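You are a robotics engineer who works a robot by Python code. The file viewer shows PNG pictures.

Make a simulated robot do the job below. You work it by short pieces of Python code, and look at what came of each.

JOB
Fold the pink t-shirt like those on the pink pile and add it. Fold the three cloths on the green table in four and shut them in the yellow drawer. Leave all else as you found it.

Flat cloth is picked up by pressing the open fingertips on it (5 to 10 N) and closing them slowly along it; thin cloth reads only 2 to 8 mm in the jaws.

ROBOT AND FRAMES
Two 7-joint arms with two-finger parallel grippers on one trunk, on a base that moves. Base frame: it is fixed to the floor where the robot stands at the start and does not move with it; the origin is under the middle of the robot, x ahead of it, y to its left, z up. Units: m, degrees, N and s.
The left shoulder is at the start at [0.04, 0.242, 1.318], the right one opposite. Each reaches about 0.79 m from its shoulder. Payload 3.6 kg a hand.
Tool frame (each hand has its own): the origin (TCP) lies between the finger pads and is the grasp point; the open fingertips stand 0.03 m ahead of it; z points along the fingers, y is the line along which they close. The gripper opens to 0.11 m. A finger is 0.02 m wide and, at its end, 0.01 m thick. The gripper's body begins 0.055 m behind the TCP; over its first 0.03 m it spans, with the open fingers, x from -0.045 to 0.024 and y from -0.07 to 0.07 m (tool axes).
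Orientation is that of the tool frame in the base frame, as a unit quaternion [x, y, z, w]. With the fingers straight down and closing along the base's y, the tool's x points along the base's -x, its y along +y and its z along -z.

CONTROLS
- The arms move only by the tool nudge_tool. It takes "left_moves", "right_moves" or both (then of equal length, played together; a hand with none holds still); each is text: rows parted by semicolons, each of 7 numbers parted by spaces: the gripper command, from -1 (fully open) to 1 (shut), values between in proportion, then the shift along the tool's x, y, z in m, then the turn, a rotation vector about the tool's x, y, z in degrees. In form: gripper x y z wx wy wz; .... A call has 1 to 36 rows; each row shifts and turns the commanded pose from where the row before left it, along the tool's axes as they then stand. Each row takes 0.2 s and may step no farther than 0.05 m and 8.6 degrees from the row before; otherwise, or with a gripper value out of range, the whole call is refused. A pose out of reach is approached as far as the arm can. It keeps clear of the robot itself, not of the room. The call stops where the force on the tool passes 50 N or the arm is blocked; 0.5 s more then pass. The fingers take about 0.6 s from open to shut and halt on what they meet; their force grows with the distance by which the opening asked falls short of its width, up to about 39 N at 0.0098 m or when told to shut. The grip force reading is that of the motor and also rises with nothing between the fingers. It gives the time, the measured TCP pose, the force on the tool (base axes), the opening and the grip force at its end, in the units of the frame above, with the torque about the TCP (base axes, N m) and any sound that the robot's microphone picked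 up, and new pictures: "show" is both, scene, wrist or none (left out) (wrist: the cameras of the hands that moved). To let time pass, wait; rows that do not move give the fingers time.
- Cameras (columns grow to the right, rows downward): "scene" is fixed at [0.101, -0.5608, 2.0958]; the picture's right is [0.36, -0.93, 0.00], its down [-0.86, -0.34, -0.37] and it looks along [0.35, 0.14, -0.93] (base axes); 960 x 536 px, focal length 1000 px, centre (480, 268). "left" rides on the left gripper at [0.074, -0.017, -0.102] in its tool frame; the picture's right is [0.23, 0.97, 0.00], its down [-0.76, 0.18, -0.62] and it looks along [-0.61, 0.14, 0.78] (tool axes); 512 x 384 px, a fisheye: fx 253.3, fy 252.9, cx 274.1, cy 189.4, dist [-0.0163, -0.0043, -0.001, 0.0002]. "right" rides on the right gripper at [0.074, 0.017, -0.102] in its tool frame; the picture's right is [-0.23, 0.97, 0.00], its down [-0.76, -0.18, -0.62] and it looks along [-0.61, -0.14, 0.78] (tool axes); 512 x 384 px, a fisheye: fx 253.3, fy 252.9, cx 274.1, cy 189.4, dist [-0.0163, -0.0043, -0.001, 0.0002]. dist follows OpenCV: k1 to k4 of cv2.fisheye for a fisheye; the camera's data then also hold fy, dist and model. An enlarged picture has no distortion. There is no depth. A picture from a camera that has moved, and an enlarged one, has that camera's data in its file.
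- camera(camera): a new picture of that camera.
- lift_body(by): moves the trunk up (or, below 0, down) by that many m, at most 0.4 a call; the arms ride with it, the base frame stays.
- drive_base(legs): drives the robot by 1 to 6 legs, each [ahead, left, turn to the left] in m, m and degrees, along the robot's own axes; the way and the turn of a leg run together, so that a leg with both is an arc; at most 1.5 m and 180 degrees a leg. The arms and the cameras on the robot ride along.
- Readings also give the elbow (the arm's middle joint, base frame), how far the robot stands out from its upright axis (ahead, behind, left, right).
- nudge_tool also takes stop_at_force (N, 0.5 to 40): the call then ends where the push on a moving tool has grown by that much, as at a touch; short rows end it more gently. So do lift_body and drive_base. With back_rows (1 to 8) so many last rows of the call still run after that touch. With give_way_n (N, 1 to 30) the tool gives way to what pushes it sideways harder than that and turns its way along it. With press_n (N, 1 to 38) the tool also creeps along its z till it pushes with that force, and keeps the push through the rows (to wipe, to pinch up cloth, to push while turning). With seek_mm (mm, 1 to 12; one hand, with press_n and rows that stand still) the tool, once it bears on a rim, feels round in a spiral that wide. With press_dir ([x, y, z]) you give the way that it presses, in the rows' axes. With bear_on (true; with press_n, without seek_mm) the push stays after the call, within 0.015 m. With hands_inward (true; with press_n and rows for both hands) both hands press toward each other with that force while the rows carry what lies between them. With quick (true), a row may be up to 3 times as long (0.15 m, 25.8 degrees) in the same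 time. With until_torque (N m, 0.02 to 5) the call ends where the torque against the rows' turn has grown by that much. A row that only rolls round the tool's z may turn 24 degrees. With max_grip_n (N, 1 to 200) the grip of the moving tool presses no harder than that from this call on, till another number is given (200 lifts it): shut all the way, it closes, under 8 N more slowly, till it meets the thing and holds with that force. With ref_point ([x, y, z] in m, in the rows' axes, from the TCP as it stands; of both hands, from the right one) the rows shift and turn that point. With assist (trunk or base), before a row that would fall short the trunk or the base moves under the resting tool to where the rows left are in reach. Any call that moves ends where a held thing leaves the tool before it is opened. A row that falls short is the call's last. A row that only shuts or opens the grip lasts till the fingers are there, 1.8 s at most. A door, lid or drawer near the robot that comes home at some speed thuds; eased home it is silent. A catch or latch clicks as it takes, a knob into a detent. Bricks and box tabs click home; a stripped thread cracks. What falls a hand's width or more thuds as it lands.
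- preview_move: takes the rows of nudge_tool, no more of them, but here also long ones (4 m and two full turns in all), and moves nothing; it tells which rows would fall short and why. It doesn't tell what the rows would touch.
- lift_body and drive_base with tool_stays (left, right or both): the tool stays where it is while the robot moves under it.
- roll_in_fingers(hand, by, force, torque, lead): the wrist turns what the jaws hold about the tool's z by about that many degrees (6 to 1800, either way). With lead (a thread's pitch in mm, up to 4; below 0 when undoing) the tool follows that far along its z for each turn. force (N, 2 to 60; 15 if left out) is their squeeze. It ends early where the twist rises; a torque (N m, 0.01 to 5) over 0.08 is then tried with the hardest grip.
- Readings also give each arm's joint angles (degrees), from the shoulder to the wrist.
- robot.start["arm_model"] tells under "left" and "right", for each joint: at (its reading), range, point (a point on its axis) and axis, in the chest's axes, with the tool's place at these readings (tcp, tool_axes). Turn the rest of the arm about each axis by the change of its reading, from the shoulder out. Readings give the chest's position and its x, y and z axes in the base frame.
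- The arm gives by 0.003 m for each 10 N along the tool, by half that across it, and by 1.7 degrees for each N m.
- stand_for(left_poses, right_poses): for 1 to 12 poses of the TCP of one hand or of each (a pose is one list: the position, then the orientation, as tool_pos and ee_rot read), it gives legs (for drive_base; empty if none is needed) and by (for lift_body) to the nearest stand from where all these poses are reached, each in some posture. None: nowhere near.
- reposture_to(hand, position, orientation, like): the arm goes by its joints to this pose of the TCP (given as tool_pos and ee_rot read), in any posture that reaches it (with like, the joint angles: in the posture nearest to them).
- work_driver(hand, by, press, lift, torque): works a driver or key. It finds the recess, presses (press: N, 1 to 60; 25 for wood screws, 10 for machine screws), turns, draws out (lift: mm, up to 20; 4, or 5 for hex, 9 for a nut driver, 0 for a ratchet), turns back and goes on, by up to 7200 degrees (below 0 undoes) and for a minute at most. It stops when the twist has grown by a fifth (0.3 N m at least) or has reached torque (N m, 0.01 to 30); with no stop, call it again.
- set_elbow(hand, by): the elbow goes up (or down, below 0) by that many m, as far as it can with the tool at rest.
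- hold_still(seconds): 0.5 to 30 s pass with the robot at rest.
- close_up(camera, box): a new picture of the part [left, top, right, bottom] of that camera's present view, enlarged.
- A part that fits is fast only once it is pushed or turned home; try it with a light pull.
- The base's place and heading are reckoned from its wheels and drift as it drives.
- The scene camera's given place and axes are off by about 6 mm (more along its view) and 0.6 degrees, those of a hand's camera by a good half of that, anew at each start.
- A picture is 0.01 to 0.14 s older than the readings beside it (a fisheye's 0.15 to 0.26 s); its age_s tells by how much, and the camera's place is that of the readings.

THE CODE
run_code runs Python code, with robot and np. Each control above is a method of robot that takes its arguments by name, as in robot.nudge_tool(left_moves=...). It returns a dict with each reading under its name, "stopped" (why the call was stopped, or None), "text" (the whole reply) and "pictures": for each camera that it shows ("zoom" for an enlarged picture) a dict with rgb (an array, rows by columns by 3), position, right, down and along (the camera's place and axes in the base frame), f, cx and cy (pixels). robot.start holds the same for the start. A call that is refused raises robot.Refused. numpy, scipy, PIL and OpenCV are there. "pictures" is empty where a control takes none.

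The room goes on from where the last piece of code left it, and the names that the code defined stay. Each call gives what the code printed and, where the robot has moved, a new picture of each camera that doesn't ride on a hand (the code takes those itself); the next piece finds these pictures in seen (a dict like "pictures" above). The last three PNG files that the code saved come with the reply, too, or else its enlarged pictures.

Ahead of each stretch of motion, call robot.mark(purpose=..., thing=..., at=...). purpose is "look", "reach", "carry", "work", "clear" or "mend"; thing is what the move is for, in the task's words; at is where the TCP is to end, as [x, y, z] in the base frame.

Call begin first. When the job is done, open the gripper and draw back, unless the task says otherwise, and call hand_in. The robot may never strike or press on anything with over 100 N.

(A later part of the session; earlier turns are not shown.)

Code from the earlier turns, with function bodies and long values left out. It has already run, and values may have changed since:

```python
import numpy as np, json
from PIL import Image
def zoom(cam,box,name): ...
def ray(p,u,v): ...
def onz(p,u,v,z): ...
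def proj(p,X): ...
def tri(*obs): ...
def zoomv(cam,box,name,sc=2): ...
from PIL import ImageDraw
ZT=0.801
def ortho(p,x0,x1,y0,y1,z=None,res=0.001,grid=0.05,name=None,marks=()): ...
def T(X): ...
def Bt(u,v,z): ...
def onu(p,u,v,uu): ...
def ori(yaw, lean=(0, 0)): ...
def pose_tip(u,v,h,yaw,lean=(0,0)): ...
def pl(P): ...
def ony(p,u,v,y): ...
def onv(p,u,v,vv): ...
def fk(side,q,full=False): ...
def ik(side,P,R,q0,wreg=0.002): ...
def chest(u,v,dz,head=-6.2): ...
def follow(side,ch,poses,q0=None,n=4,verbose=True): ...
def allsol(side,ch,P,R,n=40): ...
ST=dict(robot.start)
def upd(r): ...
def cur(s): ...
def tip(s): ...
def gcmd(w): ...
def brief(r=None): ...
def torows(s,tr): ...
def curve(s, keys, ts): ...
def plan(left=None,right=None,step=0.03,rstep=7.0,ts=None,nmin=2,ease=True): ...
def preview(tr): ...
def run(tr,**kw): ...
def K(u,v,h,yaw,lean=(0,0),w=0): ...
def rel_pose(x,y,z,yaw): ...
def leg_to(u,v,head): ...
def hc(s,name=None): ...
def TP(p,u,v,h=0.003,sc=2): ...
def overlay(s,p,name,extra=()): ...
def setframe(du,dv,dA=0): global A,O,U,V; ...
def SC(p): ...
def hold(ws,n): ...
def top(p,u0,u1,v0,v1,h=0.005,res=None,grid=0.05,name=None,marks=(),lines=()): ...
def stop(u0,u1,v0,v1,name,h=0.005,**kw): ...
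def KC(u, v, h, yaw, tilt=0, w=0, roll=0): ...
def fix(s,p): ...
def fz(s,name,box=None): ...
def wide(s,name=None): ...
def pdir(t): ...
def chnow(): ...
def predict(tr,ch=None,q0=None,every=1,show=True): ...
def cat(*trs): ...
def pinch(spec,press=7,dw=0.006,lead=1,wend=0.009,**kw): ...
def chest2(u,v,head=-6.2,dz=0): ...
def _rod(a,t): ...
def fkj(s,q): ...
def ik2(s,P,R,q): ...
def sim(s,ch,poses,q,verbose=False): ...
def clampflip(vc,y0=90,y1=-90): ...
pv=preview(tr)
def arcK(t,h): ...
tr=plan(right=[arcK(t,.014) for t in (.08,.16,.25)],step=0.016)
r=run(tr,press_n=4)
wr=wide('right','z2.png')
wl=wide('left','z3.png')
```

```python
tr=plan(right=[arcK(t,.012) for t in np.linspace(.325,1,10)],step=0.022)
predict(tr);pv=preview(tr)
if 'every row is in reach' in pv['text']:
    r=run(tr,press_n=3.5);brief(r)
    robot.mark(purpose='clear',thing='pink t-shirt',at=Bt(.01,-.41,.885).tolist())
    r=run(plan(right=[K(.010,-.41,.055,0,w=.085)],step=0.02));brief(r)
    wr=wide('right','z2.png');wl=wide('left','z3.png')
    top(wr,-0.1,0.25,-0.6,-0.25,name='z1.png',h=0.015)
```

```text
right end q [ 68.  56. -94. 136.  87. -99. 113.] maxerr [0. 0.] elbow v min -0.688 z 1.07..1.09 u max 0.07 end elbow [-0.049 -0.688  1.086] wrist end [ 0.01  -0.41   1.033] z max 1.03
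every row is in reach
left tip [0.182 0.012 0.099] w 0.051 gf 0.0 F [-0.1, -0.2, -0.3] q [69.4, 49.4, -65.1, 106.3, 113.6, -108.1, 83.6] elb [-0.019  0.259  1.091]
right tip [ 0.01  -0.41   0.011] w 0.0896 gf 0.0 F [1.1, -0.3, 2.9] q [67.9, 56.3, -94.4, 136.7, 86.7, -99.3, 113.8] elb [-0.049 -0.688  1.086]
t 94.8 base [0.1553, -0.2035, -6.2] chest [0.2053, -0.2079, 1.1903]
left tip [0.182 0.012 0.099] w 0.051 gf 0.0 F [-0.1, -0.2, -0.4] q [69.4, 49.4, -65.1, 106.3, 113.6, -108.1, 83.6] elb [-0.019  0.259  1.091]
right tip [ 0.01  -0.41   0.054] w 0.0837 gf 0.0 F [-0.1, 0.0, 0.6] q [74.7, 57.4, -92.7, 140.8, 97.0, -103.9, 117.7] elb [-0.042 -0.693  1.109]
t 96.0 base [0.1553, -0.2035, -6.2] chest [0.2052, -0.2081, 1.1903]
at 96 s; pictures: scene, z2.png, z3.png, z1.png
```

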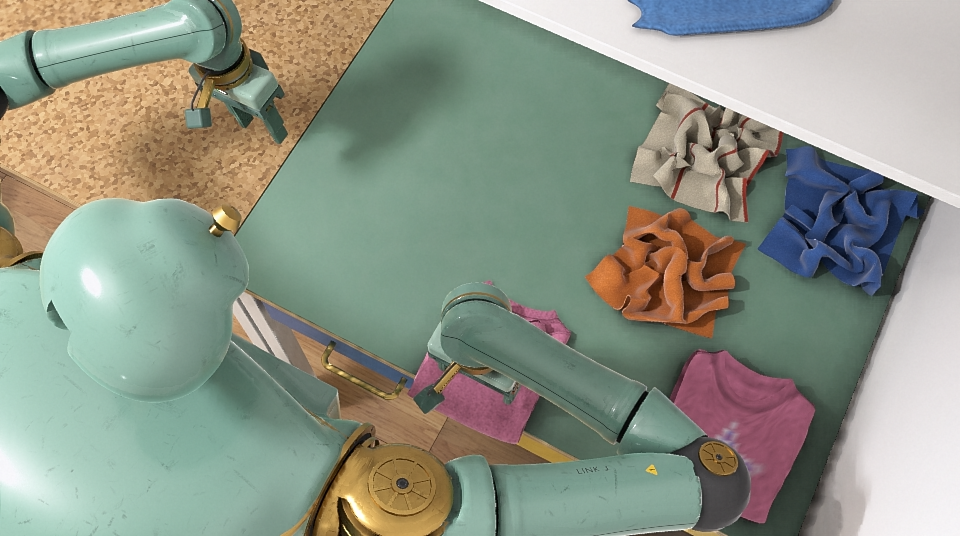

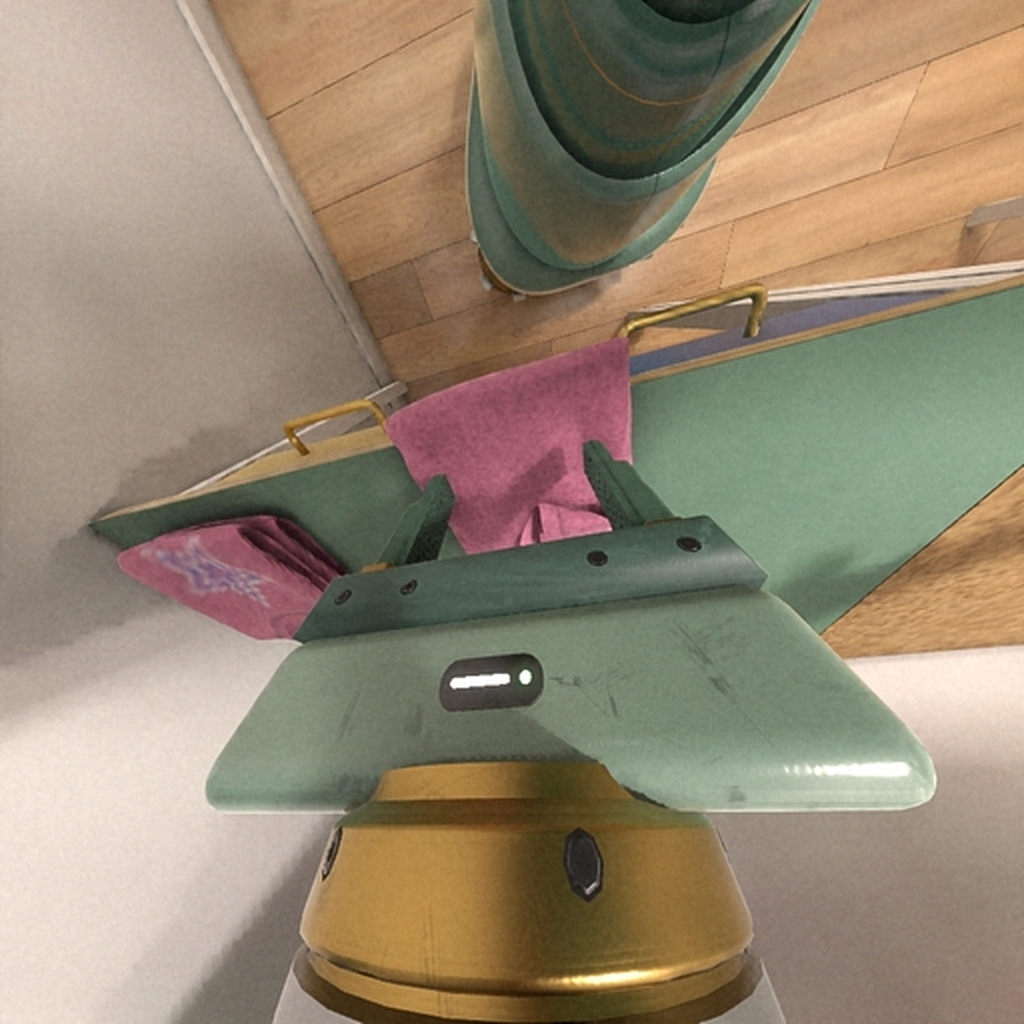

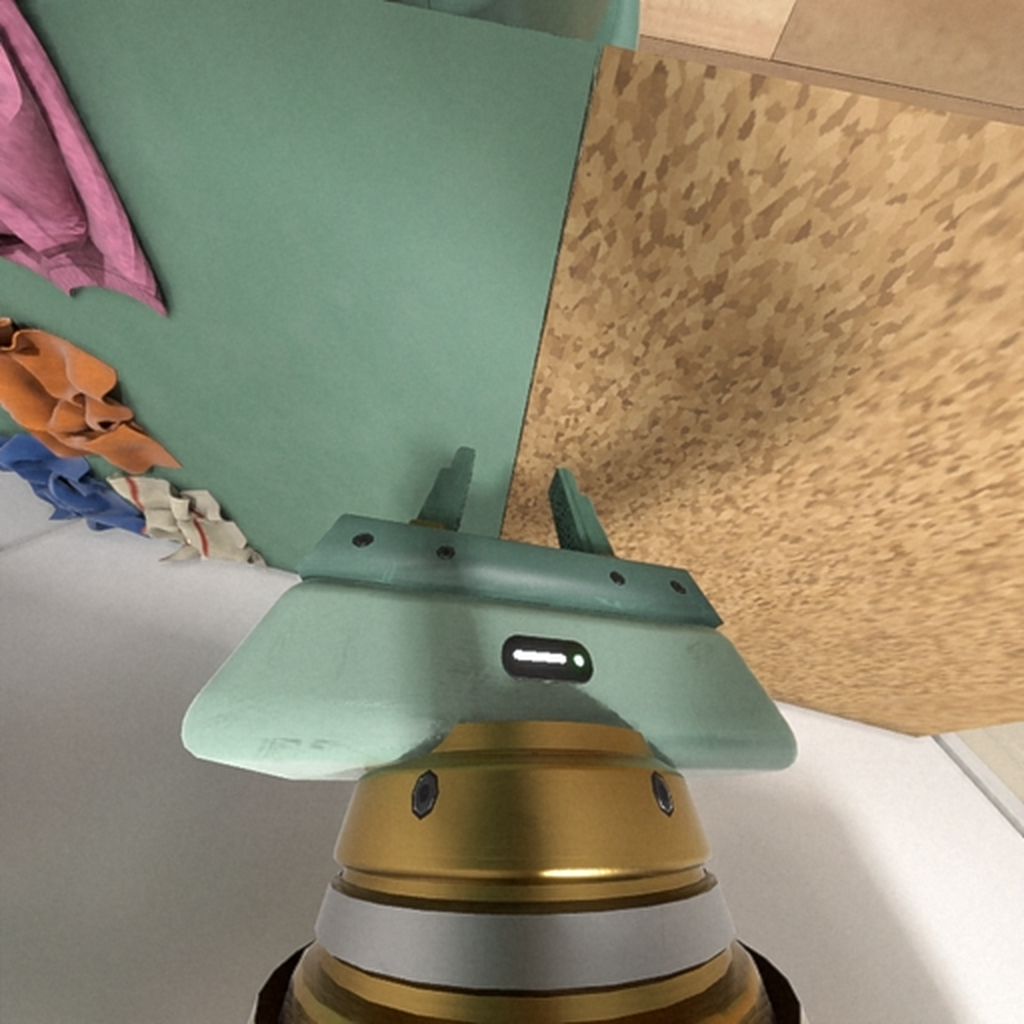

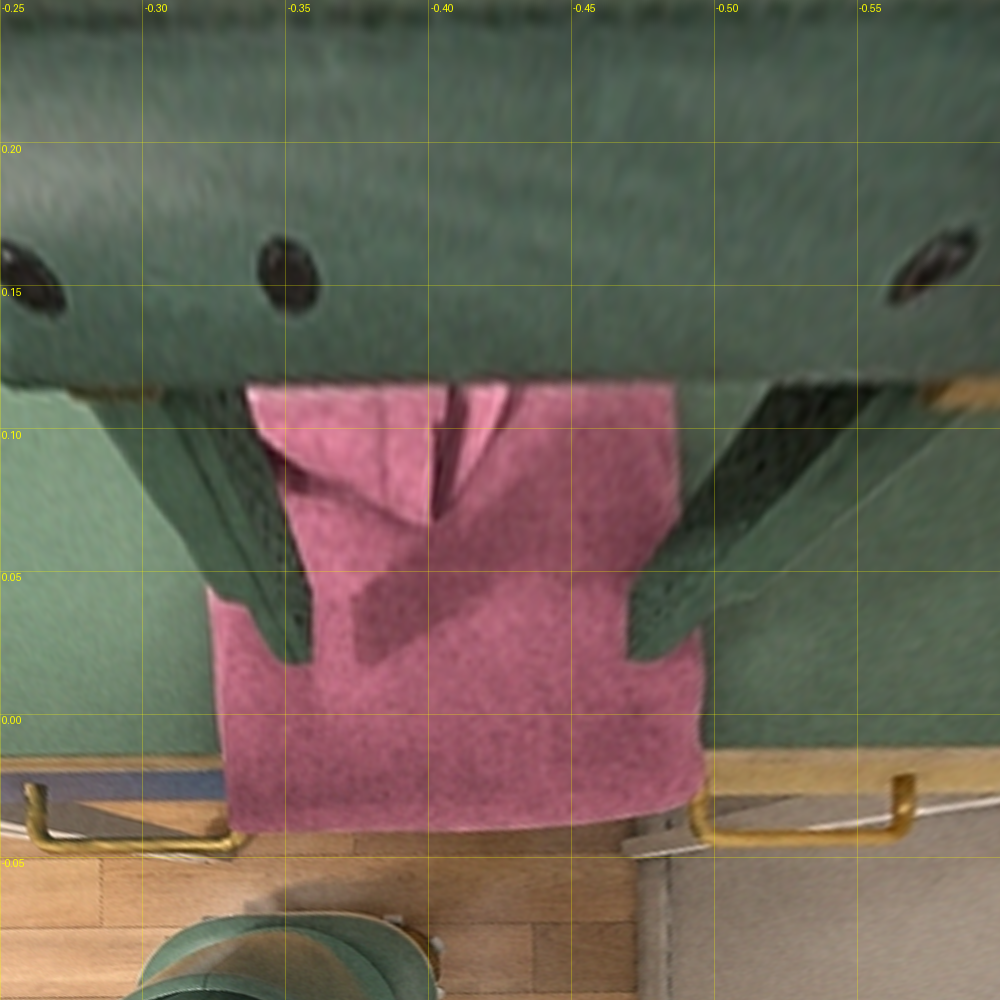

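```python
def elbow_sim(s,ch,q,by):
    c,C=ch;P,R,ps,J=fkj(s,q);z0=(C@ps[3])[2];q=np.array(q,float)
    for _ in range(200):
        P_,R_,ps,J=fkj(s,q);z=(C@ps[3])[2]
        if abs(z-z0-by)<.003:break
        n=np.linalg.svd(J)[2][-1];zz=(C@fkj(s,q+n*.5)[2][3])[2]
        q=ik2(s,P,R,q+n*1.5*np.sign((zz-z)*(z0+by-z)))[0]
    return q
res=[]
def seq(vc,ln):
    return [pose_tip(-.06,vc,-.0,90,(-ln,0)),pose_tip(-.005,vc,0.012,90,(-ln,0)),pose_tip(.05,vc,.11,90,(-38,0)),pose_tip(.09,vc-.03,.22,90,(-17,0)),pose_tip(.11,-.53,.255,0,(-15,0)),pose_tip(.15,-.64,.255,-90,(-17,0)),
            pose_tip(.21,-.727,.21,-90,(-24,0)),pose_tip(.14,-.727,.12,-90,(-38,0)),pose_tip(.05,-.727,.06,-90,(-50,0)),pose_tip(0,-.727,.07,-90,(-50,0))]
for su in(-.38,-.42,-.46):
  for sv in(-.15,-.205,-.25):
   for dz in(0,.06,.12):
    ch=chest2(su,sv,dz=dz)
    for eb in(0,-.07,-.14):
      q=elbow_sim('right',ch,ST['right_joint angles'],eb)
      q,a=sim('right',ch,seq(-.41,58),q)
      if a['err']<.003: res.append((a['step']-a['margin'],su,sv,dz,eb,a,q.round(0)))
res.sort(key=lambda x:x[0])
for x in res[:22]:print(x)
```

```text
(12, -0.42, -0.15, 0.06, -0.07, {'step': 14, 'margin': 2, 'err': np.float64(0.0), 'elbv': np.float64(-0.704), 'path': 505}, array([  69.,   92., -113.,   93.,   94.,   11.,   79.]))
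(14, -0.46, -0.25, 0.12, -0.14, {'step': 18, 'margin': 4, 'err': np.float64(0.0), 'elbv': np.float64(-0.777), 'path': 545}, array([  2.,  69., -36.,  94.,   7., -19., 166.]))
(17, -0.42, -0.25, 0.12, -0.14, {'step': 21, 'margin': 4, 'err': np.float64(0.0), 'elbv': np.float64(-0.779), 'path': 537}, array([-17.,  69., -19.,  99.,   1., -19., 168.]))
(18, -0.42, -0.15, 0.06, -0.14, {'step': 20, 'margin': 2, 'err': np.float64(0.0), 'elbv': np.float64(-0.704), 'path': 543}, array([ 32.,  92., -77.,  93.,  94.,  13.,  80.]))
(18, -0.42, -0.205, 0.12, -0.14, {'step': 21, 'margin': 3, 'err': np.float64(0.0), 'elbv': np.float64(-0.736), 'path': 556}, array([-19.,  69., -15.,  92.,  12., -10., 153.]))
(21, -0.38, -0.15, 0.12, -0.14, {'step': 24, 'margin': 3, 'err': np.float64(0.0), 'elbv': np.float64(-0.689), 'path': 579}, array([-34.,  66.,   3.,  86., 120.,  -7.,  39.]))
(21, -0.46, -0.25, 0.06, -0.14, {'step': 24, 'margin': 3, 'err': np.float64(0.0), 'elbv': np.float64(-0.796), 'path': 547}, array([-12.,  79., -19., 106.,  13., -24., 169.]))
(22, -0.38, -0.205, 0.12, -0.14, {'step': 25, 'margin': 3, 'err': np.float64(0.0), 'elbv': np.float64(-0.745), 'path': 568}, array([-35.,  68.,  -2.,  97.,  -3.,  -8., 165.]))
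(24, -0.42, -0.205, 0.12, -0.07, {'step': 27, 'margin': 3, 'err': np.float64(0.0), 'elbv': np.float64(-0.739), 'path': 559}, array([-17.,  71., -19.,  92.,  -1.,  -9., 168.]))
(26, -0.42, -0.15, 0.06, 0, {'step': 28, 'margin': 2, 'err': np.float64(0.0), 'elbv': np.float64(-0.704), 'path': 505}, array([ 55.,  92., -99.,  93.,  94.,  12.,  80.]))
(26, -0.46, -0.205, 0, 0, {'step': 28, 'margin': 2, 'err': np.float64(0.0), 'elbv': np.float64(-0.759), 'path': 516}, array([ 107.,   99., -131.,  109.,   35.,  -17.,  148.]))
(26, -0.46, -0.205, 0, -0.07, {'step': 29, 'margin': 3, 'err': np.float64(0.0), 'elbv': np.float64(-0.759), 'path': 502}, array([  88.,   97., -115.,  109.,   24.,  -15.,  161.]))
(26, -0.46, -0.205, 0, -0.14, {'step': 29, 'margin': 3, 'err': np.float64(0.0), 'elbv': np.float64(-0.76), 'path': 537}, array([  77.,   97., -106.,  109.,   19.,  -15.,  167.]))
(26, -0.46, -0.25, 0.12, -0.07, {'step': 28, 'margin': 2, 'err': np.float64(0.0), 'elbv': np.float64(-0.778), 'path': 553}, array([  4.,  70., -38.,  94.,   4., -19., 170.]))
(28, -0.38, -0.25, 0.12, -0.14, {'step': 31, 'margin': 3, 'err': np.float64(0.0), 'elbv': np.float64(-0.788), 'path': 546}, array([-34.,  66.,  -5., 104.,  -4., -18., 168.]))
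(29, -0.42, -0.25, 0.12, 0, {'step': 31, 'margin': 2, 'err': np.float64(0.0), 'elbv': np.float64(-0.779), 'path': 543}, array([-17.,  69., -20.,  99.,   0., -19., 169.]))
(29, -0.42, -0.25, 0.12, -0.07, {'step': 31, 'margin': 2, 'err': np.float64(0.0), 'elbv': np.float64(-0.779), 'path': 540}, array([-17.,  69., -20.,  99.,   0., -19., 169.]))
(30, -0.38, -0.25, 0.12, -0.07, {'step': 32, 'margin': 2, 'err': np.float64(0.0), 'elbv': np.float64(-0.788), 'path': 537}, array([-34.,  66.,  -5., 104.,  -4., -18., 169.]))
(30, -0.46, -0.205, 0.06, -0.14, {'step': 32, 'margin': 2, 'err': np.float64(0.0), 'elbv': np.float64(-0.754), 'path': 582}, array([-15.,  82., -18.,  99.,   9., -13., 170.]))
(30, -0.46, -0.25, 0.12, 0, {'step': 32, 'margin': 2, 'err': np.float64(0.0), 'elbv': np.float64(-0.778), 'path': 558}, array([  3.,  70., -38.,  94.,   4., -19., 169.]))
(31, -0.46, -0.205, 0.06, -0.07, {'step': 33, 'margin': 2, 'err': np.float64(0.0), 'elbv': np.float64(-0.754), 'path': 587}, array([-15.,  82., -18.,  99.,   9., -13., 170.]))
(36, -0.38, -0.15, 0.12, -0.07, {'step': 39, 'margin': 3, 'err': np.float64(0.0), 'elbv': np.float64(-0.69), 'path': 566}, array([-34.,  67.,   1.,  86., 130.,  -5.,  30.]))
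at 96 s; pictures: none, as the robot has not moved
```

```python
def KL(u,v,h,yaw,ln,w):
    # pose by the inner tip edge of the lower finger; the hand's top leans toward the robot by ln
    R=ori(yaw,(-ln,0));y=R[:,1] if R[2,1]<0 else -R[:,1]
    return Bt(u,v,ZT+h)-y*max(w,0.008)/2-0.03*R[:,2],R,w
robot.mark(purpose='reach',thing='pink t-shirt',at=Bt(-.035,-.41,.825).tolist())
r=upd(robot.drive_base(legs=[leg_to(-.44,-.205,-6.2)]));brief(r)
tr=plan(right=[K(-.09,-.41,.035,50,(-27,0),w=.08),KL(-.075,-.41,-.026,90,58,.075)],step=0.03)
predict(tr);pv=preview(tr)
if 'every row is in reach' in pv['text']:
    r=run(tr);brief(r)
    wr=wide('right','z2.png');cr=fz('right','z1.png',[110,30,430,260])
```

```text
left tip [0.029 0.013 0.1  ] w 0.051 gf 0.1 F [-0.1, -0.1, -0.4] q [69.4, 49.5, -65.1, 106.3, 113.6, -108.1, 83.7] elb [-0.172  0.258  1.091]
right tip [-0.141 -0.41   0.055] w 0.0837 gf 0.0 F [0.2, 0.2, 0.4] q [74.8, 57.4, -92.7, 140.7, 97.3, -103.9, 117.5] elb [-0.192 -0.693  1.11 ]
t 97.6 base [0.0024, -0.187, -5.7] chest [0.0536, -0.1926, 1.1904]
right end q [-27.   5. -10. 132.  -5. -47. -60.] maxerr [0.009 1.197] elbow v min -0.690 z 0.88..1.11 u max -0.19 end elbow [-0.525 -0.468  0.916] wrist end [-0.242 -0.41   0.923] z max 1.07
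every row is in reach
left tip [0.029 0.013 0.099] w 0.051 gf 0.0 F [0.1, 0.0, -0.5] q [69.3, 49.4, -65.1, 106.3, 113.6, -108.1, 83.6] elb [-0.172  0.258  1.091]
right tip [-0.055 -0.41   0.006] w 0.0748 gf 0.0 F [-0.2, -0.5, 0.7] q [62.7, 49.9, -122.8, 132.4, 6.8, -108.5, 58.4] elb [-0.198 -0.668  1.047]
t 101.5 base [0.0023, -0.187, -5.7] chest [0.0545, -0.1926, 1.1903]
at 101 s; pictures: scene, z2.png, z1.png
```

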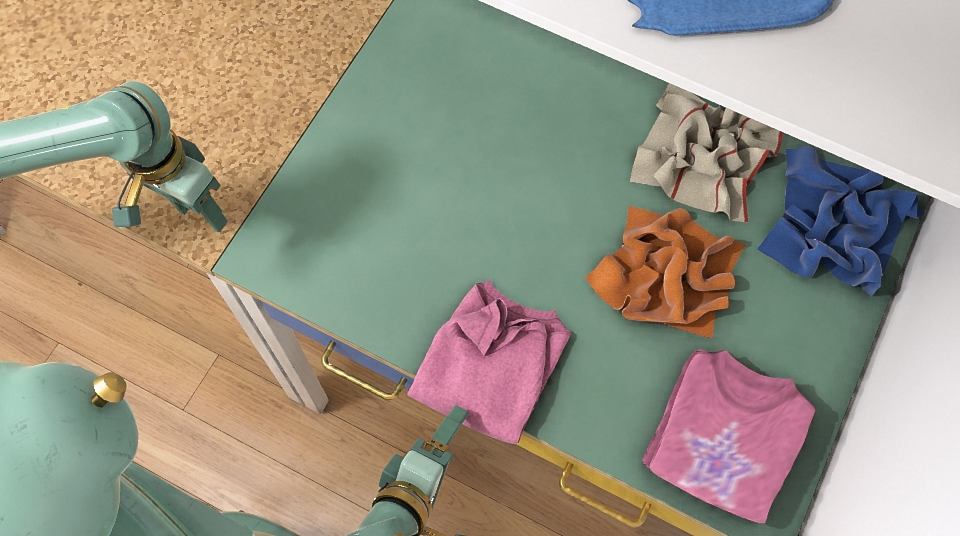

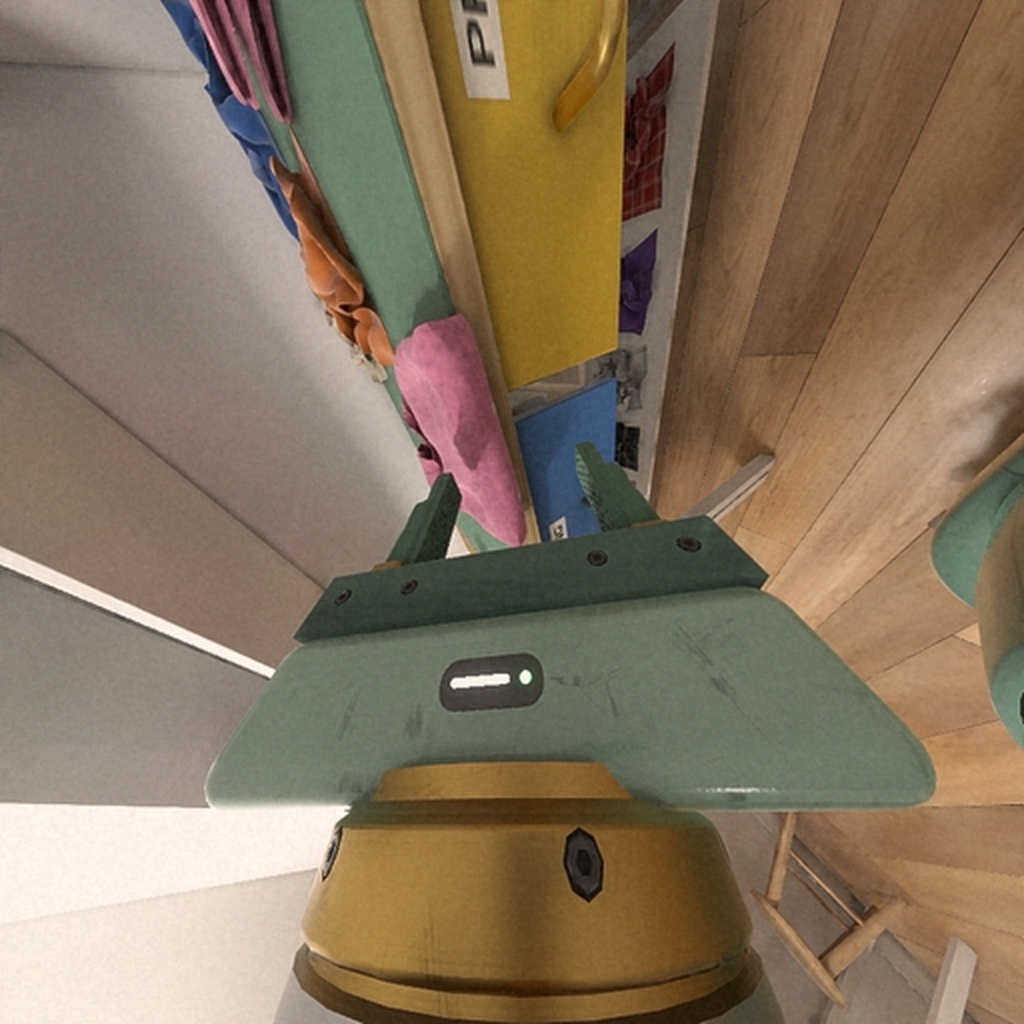

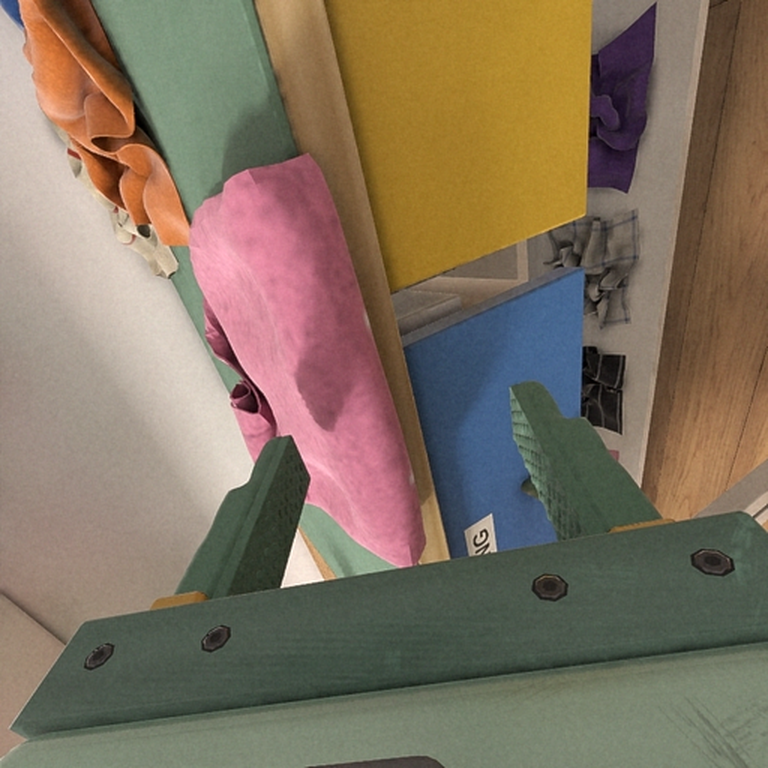

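```python
print('R top edge',[TP(cr,*uv,h=0,sc=1.5) for uv in [(256,0),(297,152)]],[TP(wr,*uv,h=0) for uv in [(364,0),(455,312)]])
P,R=cur('right');w=ST['right_gripper_width']
ps=SC(robot.close_up(camera='scene',box=[380,340,560,460])['pictures']['zoom'])
I=Image.fromarray(ps['rgb']);d=ImageDraw.Draw(I)
for sg in(-1,1):
    q=[P+R@np.array([x,sg*y,0.03]) for x,y in((.01,w/2),(-.01,w/2),(-.01,w/2+.01),(.01,w/2+.01),(.01,w/2))]
    d.line([tuple(proj(ps,x)) for x in q],fill=(255,255,0))
I.save('z1.png')
wl=wide('left');top(wl,-0.1,0.25,-0.25,0.1,name='z2.png',h=0)
stop(-0.1,0.25,-0.9,-0.28,'z3.png',h=.015)
```

```text
R top edge [array([-0.025, -0.521]), array([-0.023, -0.492])] [array([-0.024, -0.57 ]), array([-0.024, -0.492])]
at 101 s; pictures: z1.png, z2.png, z3.png
```

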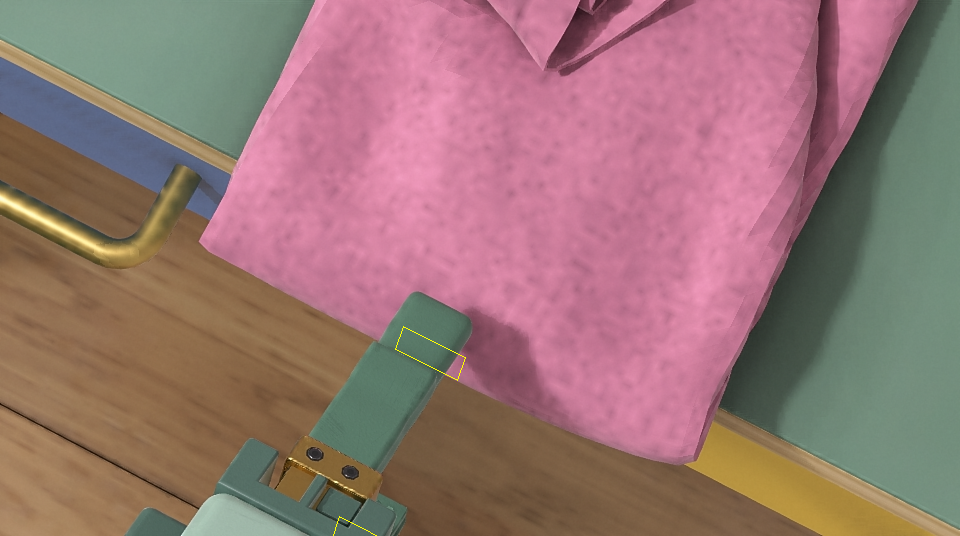

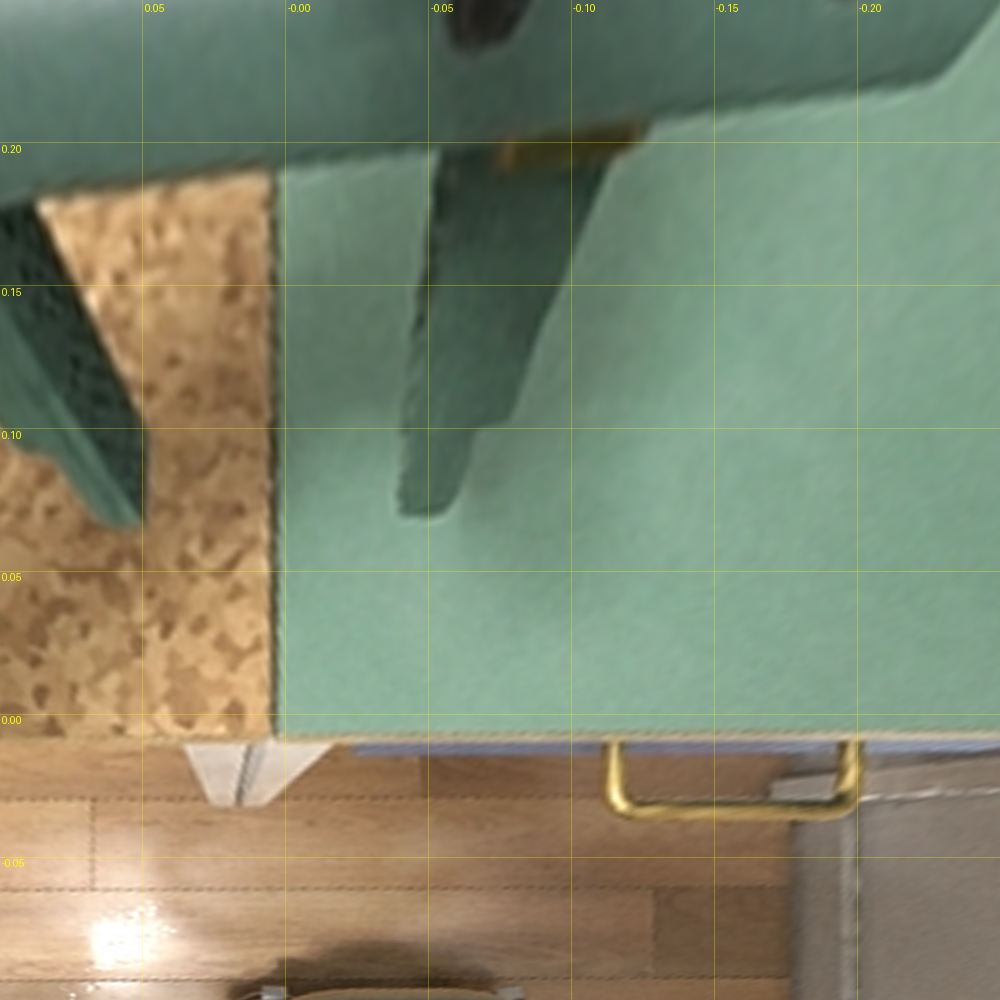

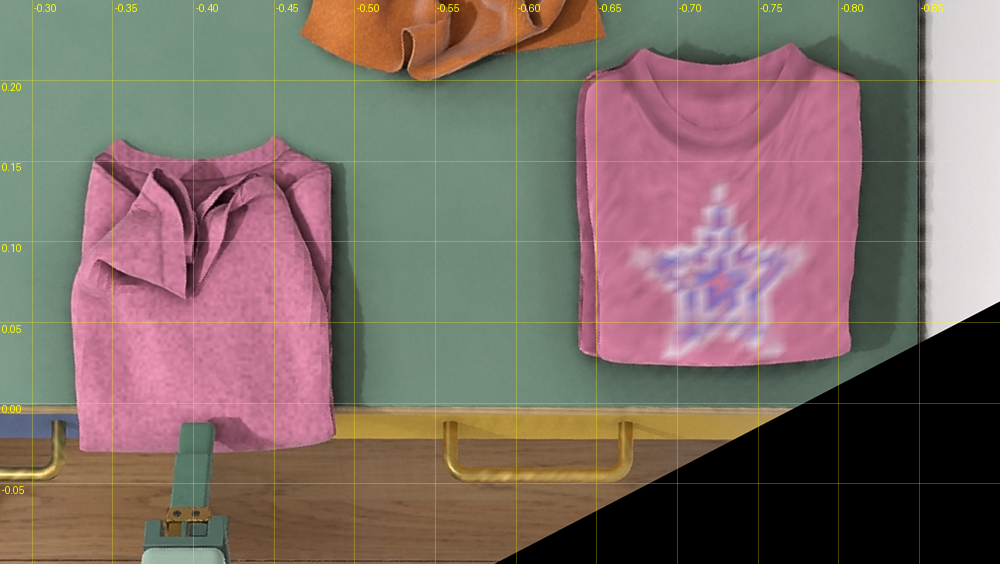

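```python
setframe(-0.013,-0.002)
tr=plan(right=[KL(-.03,-.407,-.025,90,58,.075),KL(-.005,-.407,-.023,90,58,.075)],step=0.012)
r=run(tr,stop_at_force=5);brief(r)
cr=fz('right','z1.png',[150,40,410,240])
def sview(s,name,box):
    P,R=cur(s);w=ST[s+'_gripper_width']
    ps=SC(robot.close_up(camera='scene',box=box)['pictures']['zoom'])
    I=Image.fromarray(ps['rgb']);d=ImageDraw.Draw(I)
    for sg in(-1,1):
        q=[P+R@np.array([x,sg*y,0.03]) for x,y in((.01,w/2),(-.01,w/2),(-.01,w/2+.01),(.01,w/2+.01),(.01,w/2))]
        d.line([tuple(proj(ps,x)) for x in q],fill=(255,255,0))
    I.save(name);return ps
ps=sview('right','z2.png',[380,340,560,460])
```

```text
left tip [0.042 0.015 0.099] w 0.051 gf 0.0 F [0.1, -0.1, -0.5] q [69.4, 49.4, -65.1, 106.3, 113.6, -108.1, 83.7] elb [-0.159  0.26   1.091]
right tip [ 0.015 -0.407  0.009] w 0.0748 gf 0.1 F [-0.4, -0.1, 0.4] q [70.2, 48.3, -121.0, 126.7, 11.0, -98.5, 54.8] elb [-0.163 -0.66   1.068]
t 104.2 base [0.0023, -0.187, -5.7] chest [0.0547, -0.1926, 1.1901]
at 104 s; pictures: scene, z1.png, z2.png
```

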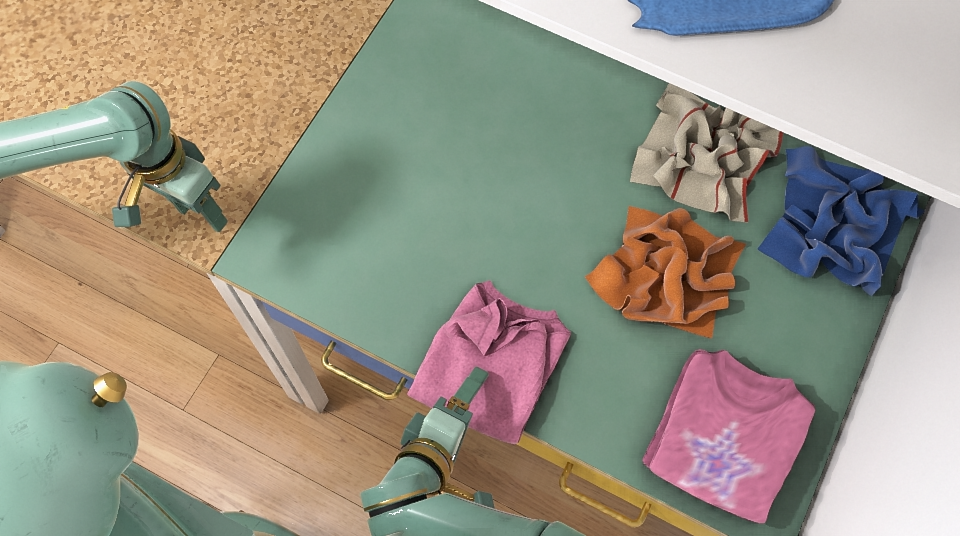

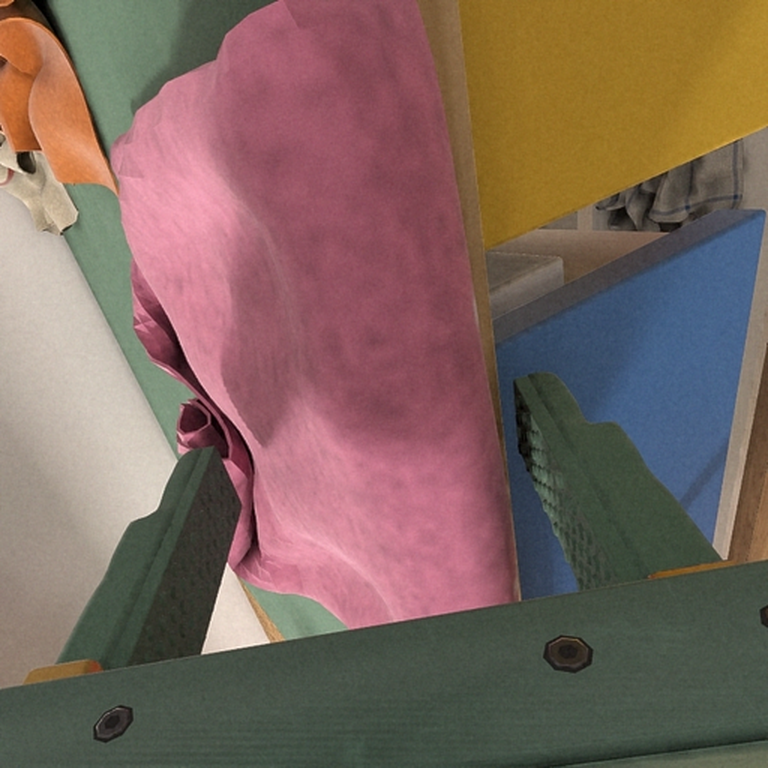

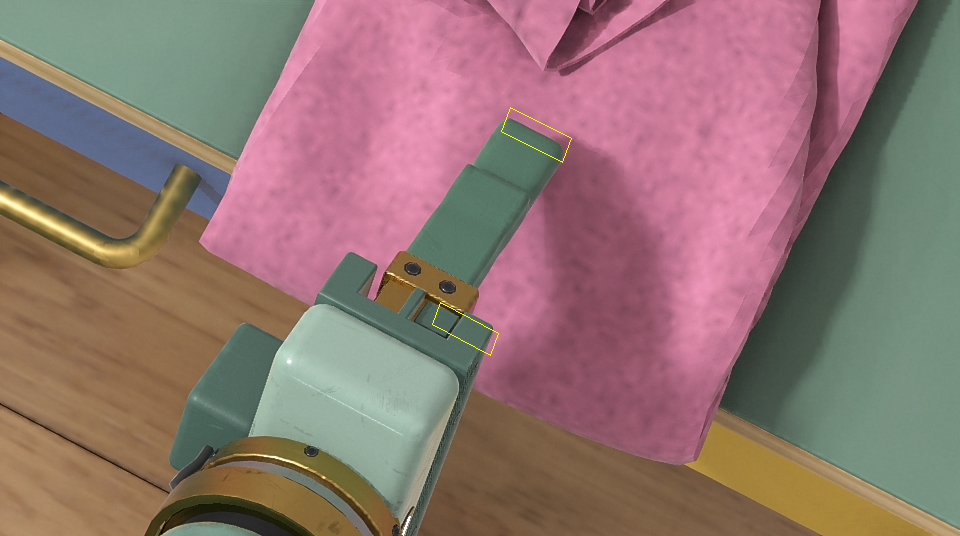

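```python
robot.mark(purpose='carry',thing='pink t-shirt',at=Bt(.03,-.727,.87).tolist())
keys=[KL(-.004,-.407,-.012,90,58,.07),KL(-.003,-.407,-.001,90,58,.06),KL(-.001,-.407,.008,90,58,.05),KL(.001,-.407,.011,90,58,.04),KL(.001,-.407,.012,90,58,.03),KL(.001,-.407,.012,90,58,.022),KL(.001,-.407,.012,90,58,.015),KL(.001,-.407,.012,90,58,0),KL(.001,-.407,.012,90,58,0)]
r=run({'right':keys});brief(r)
cr=fz('right','z1.png',[150,40,410,240])
ps=sview('right','z2.png',[380,270,600,460])
```

```text
left tip [0.042 0.015 0.099] w 0.051 gf 0.0 F [0.0, -0.1, -0.6] q [69.4, 49.5, -65.1, 106.3, 113.6, -108.2, 83.7] elb [-0.159  0.26   1.091]
right tip [ 0.002 -0.407  0.015] w 0.007 gf 5.8 F [0.0, -0.2, 1.0] q [69.5, 49.2, -121.2, 129.6, 11.7, -101.9, 55.1] elb [-0.167 -0.663  1.067]
t 106.3 base [0.0023, -0.187, -5.7] chest [0.0547, -0.1927, 1.19]
at 107 s; pictures: scene, z1.png, z2.png
```

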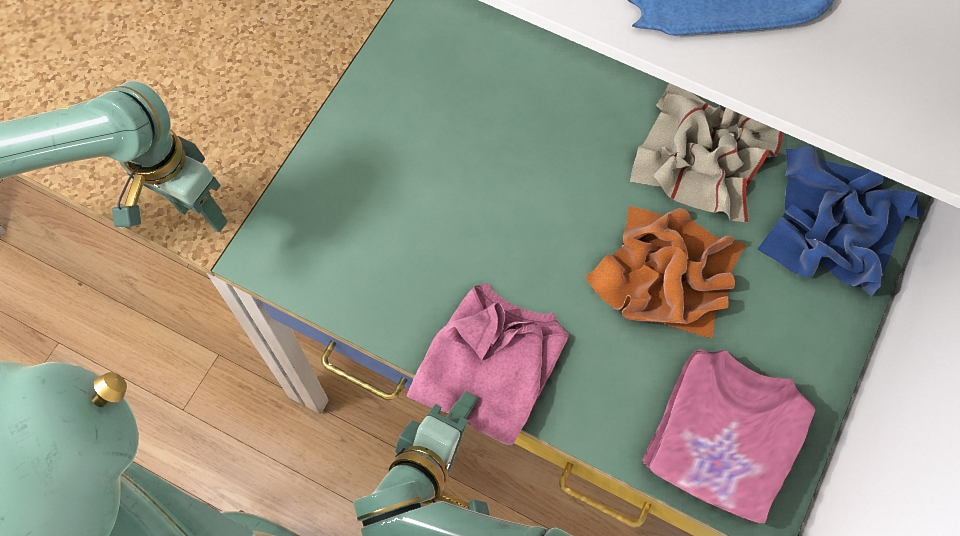

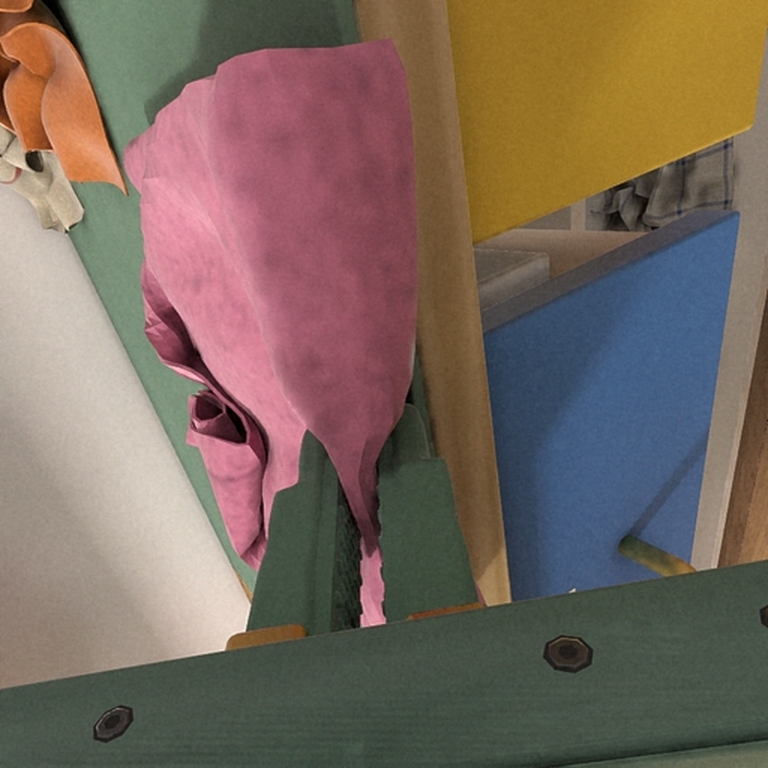

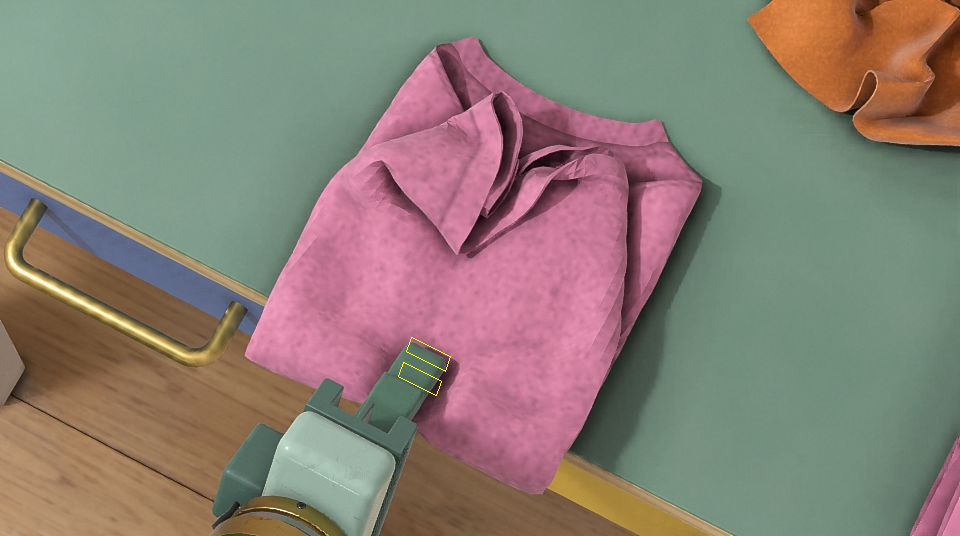

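```python
lift=[K(.035,-.41,.075,90,(-46,0)),K(.075,-.415,.155,90,(-30,0)),K(.10,-.44,.225,90,(-16,0))]
flip=[K(.11,-.49,.245,30,(-13,0)),K(.125,-.56,.25,-30,(-13,0)),K(.15,-.64,.25,-90,(-17,0))]
drape=[K(.20,-.727,.215,-90,(-24,0)),K(.14,-.727,.12,-90,(-38,0)),K(.055,-.727,.065,-90,(-50,0))]
q,a=sim('right',chnow(),lift+flip+drape,ST['right_joint angles'],True);print(a)
r=robot.preview_move(right_moves=torows('right',lift+flip+drape));print(r['text'])
x,y,h=ST['robot x, y, heading'];print(T([x,y,0]))
for dz in(0.06,0.12):
    q,a=sim('right',chest2(-.43,-.205,dz=dz),lift+flip+drape,ST['right_joint angles'],True);print(dz,a)
```

```text
right [  87.   53. -115.  135.   39.  -91.   40.] err 0.000 elbow [-0.154 -0.678  1.133] wrist [-0.123 -0.41   1.029]
right [ 107.   53. -108.  126.   81.  -84.   16.] err 0.000 elbow [-0.145 -0.675  1.21 ] wrist [-0.035 -0.415  1.147]
right [ 118.   50. -106.  108.  115.  -92.   -4.] err 0.000 elbow [-0.143 -0.664  1.254] wrist [ 0.039 -0.44   1.238]
right [ 126.   53. -113.  102.  123.  -92.   44.] err 0.000 elbow [-0.162 -0.675  1.274] wrist [ 0.061 -0.49   1.26 ]
right [ 131.   56. -122.   94.  126.  -88.   89.] err 0.000 elbow [-0.183 -0.689  1.28 ] wrist [ 0.075 -0.56   1.265]
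right [ 134.   59. -130.   83.  126.  -81.  132.] err 0.000 elbow [-0.197 -0.699  1.279] wrist [ 0.085 -0.64   1.261]
right [ 121.   58. -125.   61.  127.  -69.  108.] err 0.000 elbow [-0.176 -0.695  1.244] wrist [ 0.11  -0.727  1.217]
right [ 118.   78. -131.   90.   92.  -36.  117.] err 0.000 elbow [-0.265 -0.744  1.199] wrist [ 0.004 -0.727  1.094]
right [ 114.   95. -139.  105.   33.  -16.  152.] err 0.000 elbow [-0.355 -0.757  1.164] wrist [-0.114 -0.727  1.007]
{'step': 22, 'margin': 8, 'err': np.float64(0.0), 'elbv': np.float64(-0.757), 'path': 359}
every row is in reach
[-0.43  -0.203  0.   ]
right [  80.   47. -120.  124.   29.  -84.   43.] err 0.000 elbow [-0.156 -0.659  1.172] wrist [-0.123 -0.41   1.029]
right [ 102.   48. -117.  119.   70.  -73.   17.] err 0.000 elbow [-0.143 -0.659  1.258] wrist [-0.035 -0.415  1.147]
right [ 114.   46. -115.  105.  107.  -78.   -8.] err 0.000 elbow [-0.144 -0.652  1.308] wrist [ 0.039 -0.44   1.238]
right [ 120.   49. -122.   99.  116.  -78.   39.] err 0.000 elbow [-0.161 -0.664  1.327] wrist [ 0.061 -0.49   1.26 ]
right [ 125.   52. -130.   91.  121.  -75.   84.] err 0.000 elbow [-0.18  -0.678  1.334] wrist [ 0.075 -0.56   1.265]
right [ 127.   54. -137.   80.  125.  -67.  126.] err 0.000 elbow [-0.191 -0.687  1.333] wrist [ 0.085 -0.64   1.261]
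right [ 111.   52. -128.   55.  131.  -59.  101.] err 0.000 elbow [-0.167 -0.68   1.284] wrist [ 0.11  -0.727  1.217]
right [ 109.   67. -140.   81.   93.  -19.  114.] err 0.000 elbow [-0.234 -0.727  1.258] wrist [ 0.004 -0.727  1.094]
right [ 17.  81. -49.  94.  12. -13. 169.] err 0.000 elbow [-0.342 -0.752  1.184] wrist [-0.114 -0.727  1.007]
0.06 {'step': 63, 'margin': 3, 'err': np.float64(0.0), 'elbv': np.float64(-0.752), 'path': 433}
right [  74.   41. -124.  111.   21.  -76.   47.] err 0.000 elbow [-0.158 -0.634  1.209] wrist [-0.123 -0.41   1.029]
right [  96.   41. -125.  111.   60.  -63.   19.] err 0.000 elbow [-0.138 -0.635  1.304] wrist [-0.035 -0.415  1.147]
right [ 110.   40. -126.   99.  101.  -64.  -12.] err 0.000 elbow [-0.139 -0.629  1.364] wrist [ 0.039 -0.44   1.238]
right [ 115.   43. -131.   94.  112.  -64.   34.] err 0.000 elbow [-0.154 -0.642  1.381] wrist [ 0.061 -0.49   1.26 ]
right [ 119.   46. -139.   86.  120.  -60.   78.] err 0.000 elbow [-0.169 -0.656  1.388] wrist [ 0.075 -0.56   1.265]
right [ 119.   48. -145.   74.  128.  -54.  118.] err 0.000 elbow [-0.177 -0.666  1.381] wrist [ 0.085 -0.64   1.261]
right [  98.   46. -130.   43.  140.  -52.   91.] err 0.000 elbow [-0.154 -0.655  1.309] wrist [ 0.11  -0.727  1.217]
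right [  95.   58. -142.   69.  116.   -7.   92.] err 0.000 elbow [-0.206 -0.701  1.291] wrist [ 0.005 -0.727  1.094]
right [ 19.  70. -53.  81.   7.  -8. 166.] err 0.000 elbow [-0.338 -0.732  1.19 ] wrist [-0.114 -0.727  1.007]
0.12 {'step': 46, 'margin': 2, 'err': np.float64(0.0), 'elbv': np.float64(-0.734), 'path': 431}
at 110 s; pictures: scene
```

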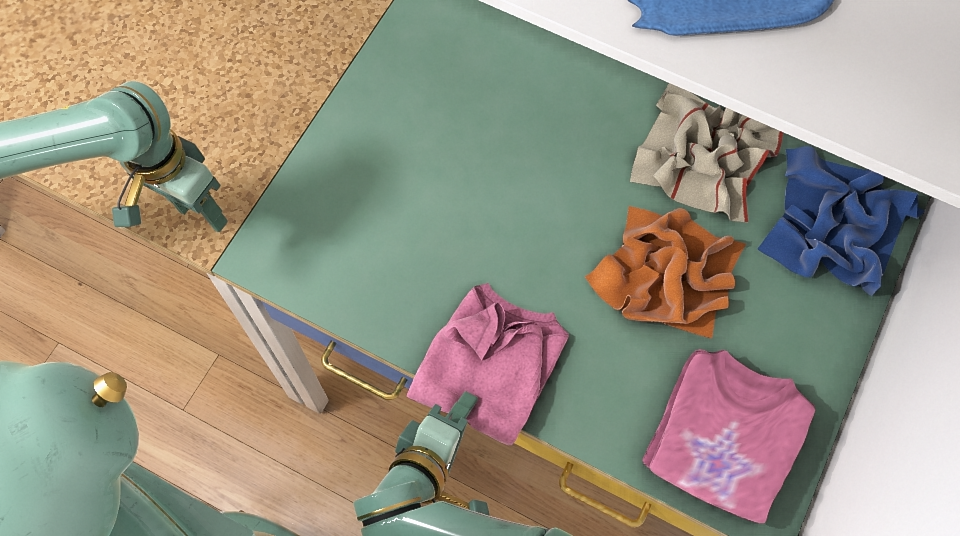

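```python
tr=plan(right=lift,step=0.024,rstep=5)
r=run(tr);brief(r)
wl=wide('left','z1.png');wr=wide('right','z2.png')
```

```text
left tip [0.043 0.015 0.099] w 0.051 gf 0.0 F [-0.1, -0.1, -0.4] q [69.3, 49.4, -65.1, 106.3, 113.5, -108.1, 83.6] elb [-0.159  0.26   1.091]
right tip [ 0.101 -0.44   0.225] w 0.0042 gf 39.1 F [-0.1, -0.2, -0.1] q [116.1, 50.2, -103.5, 108.6, 114.9, -93.7, -3.3] elb [-0.142 -0.665  1.249]
t 115.6 base [0.0023, -0.187, -5.7] chest [0.0547, -0.1927, 1.1904]
at 116 s; pictures: scene, z1.png, z2.png
```

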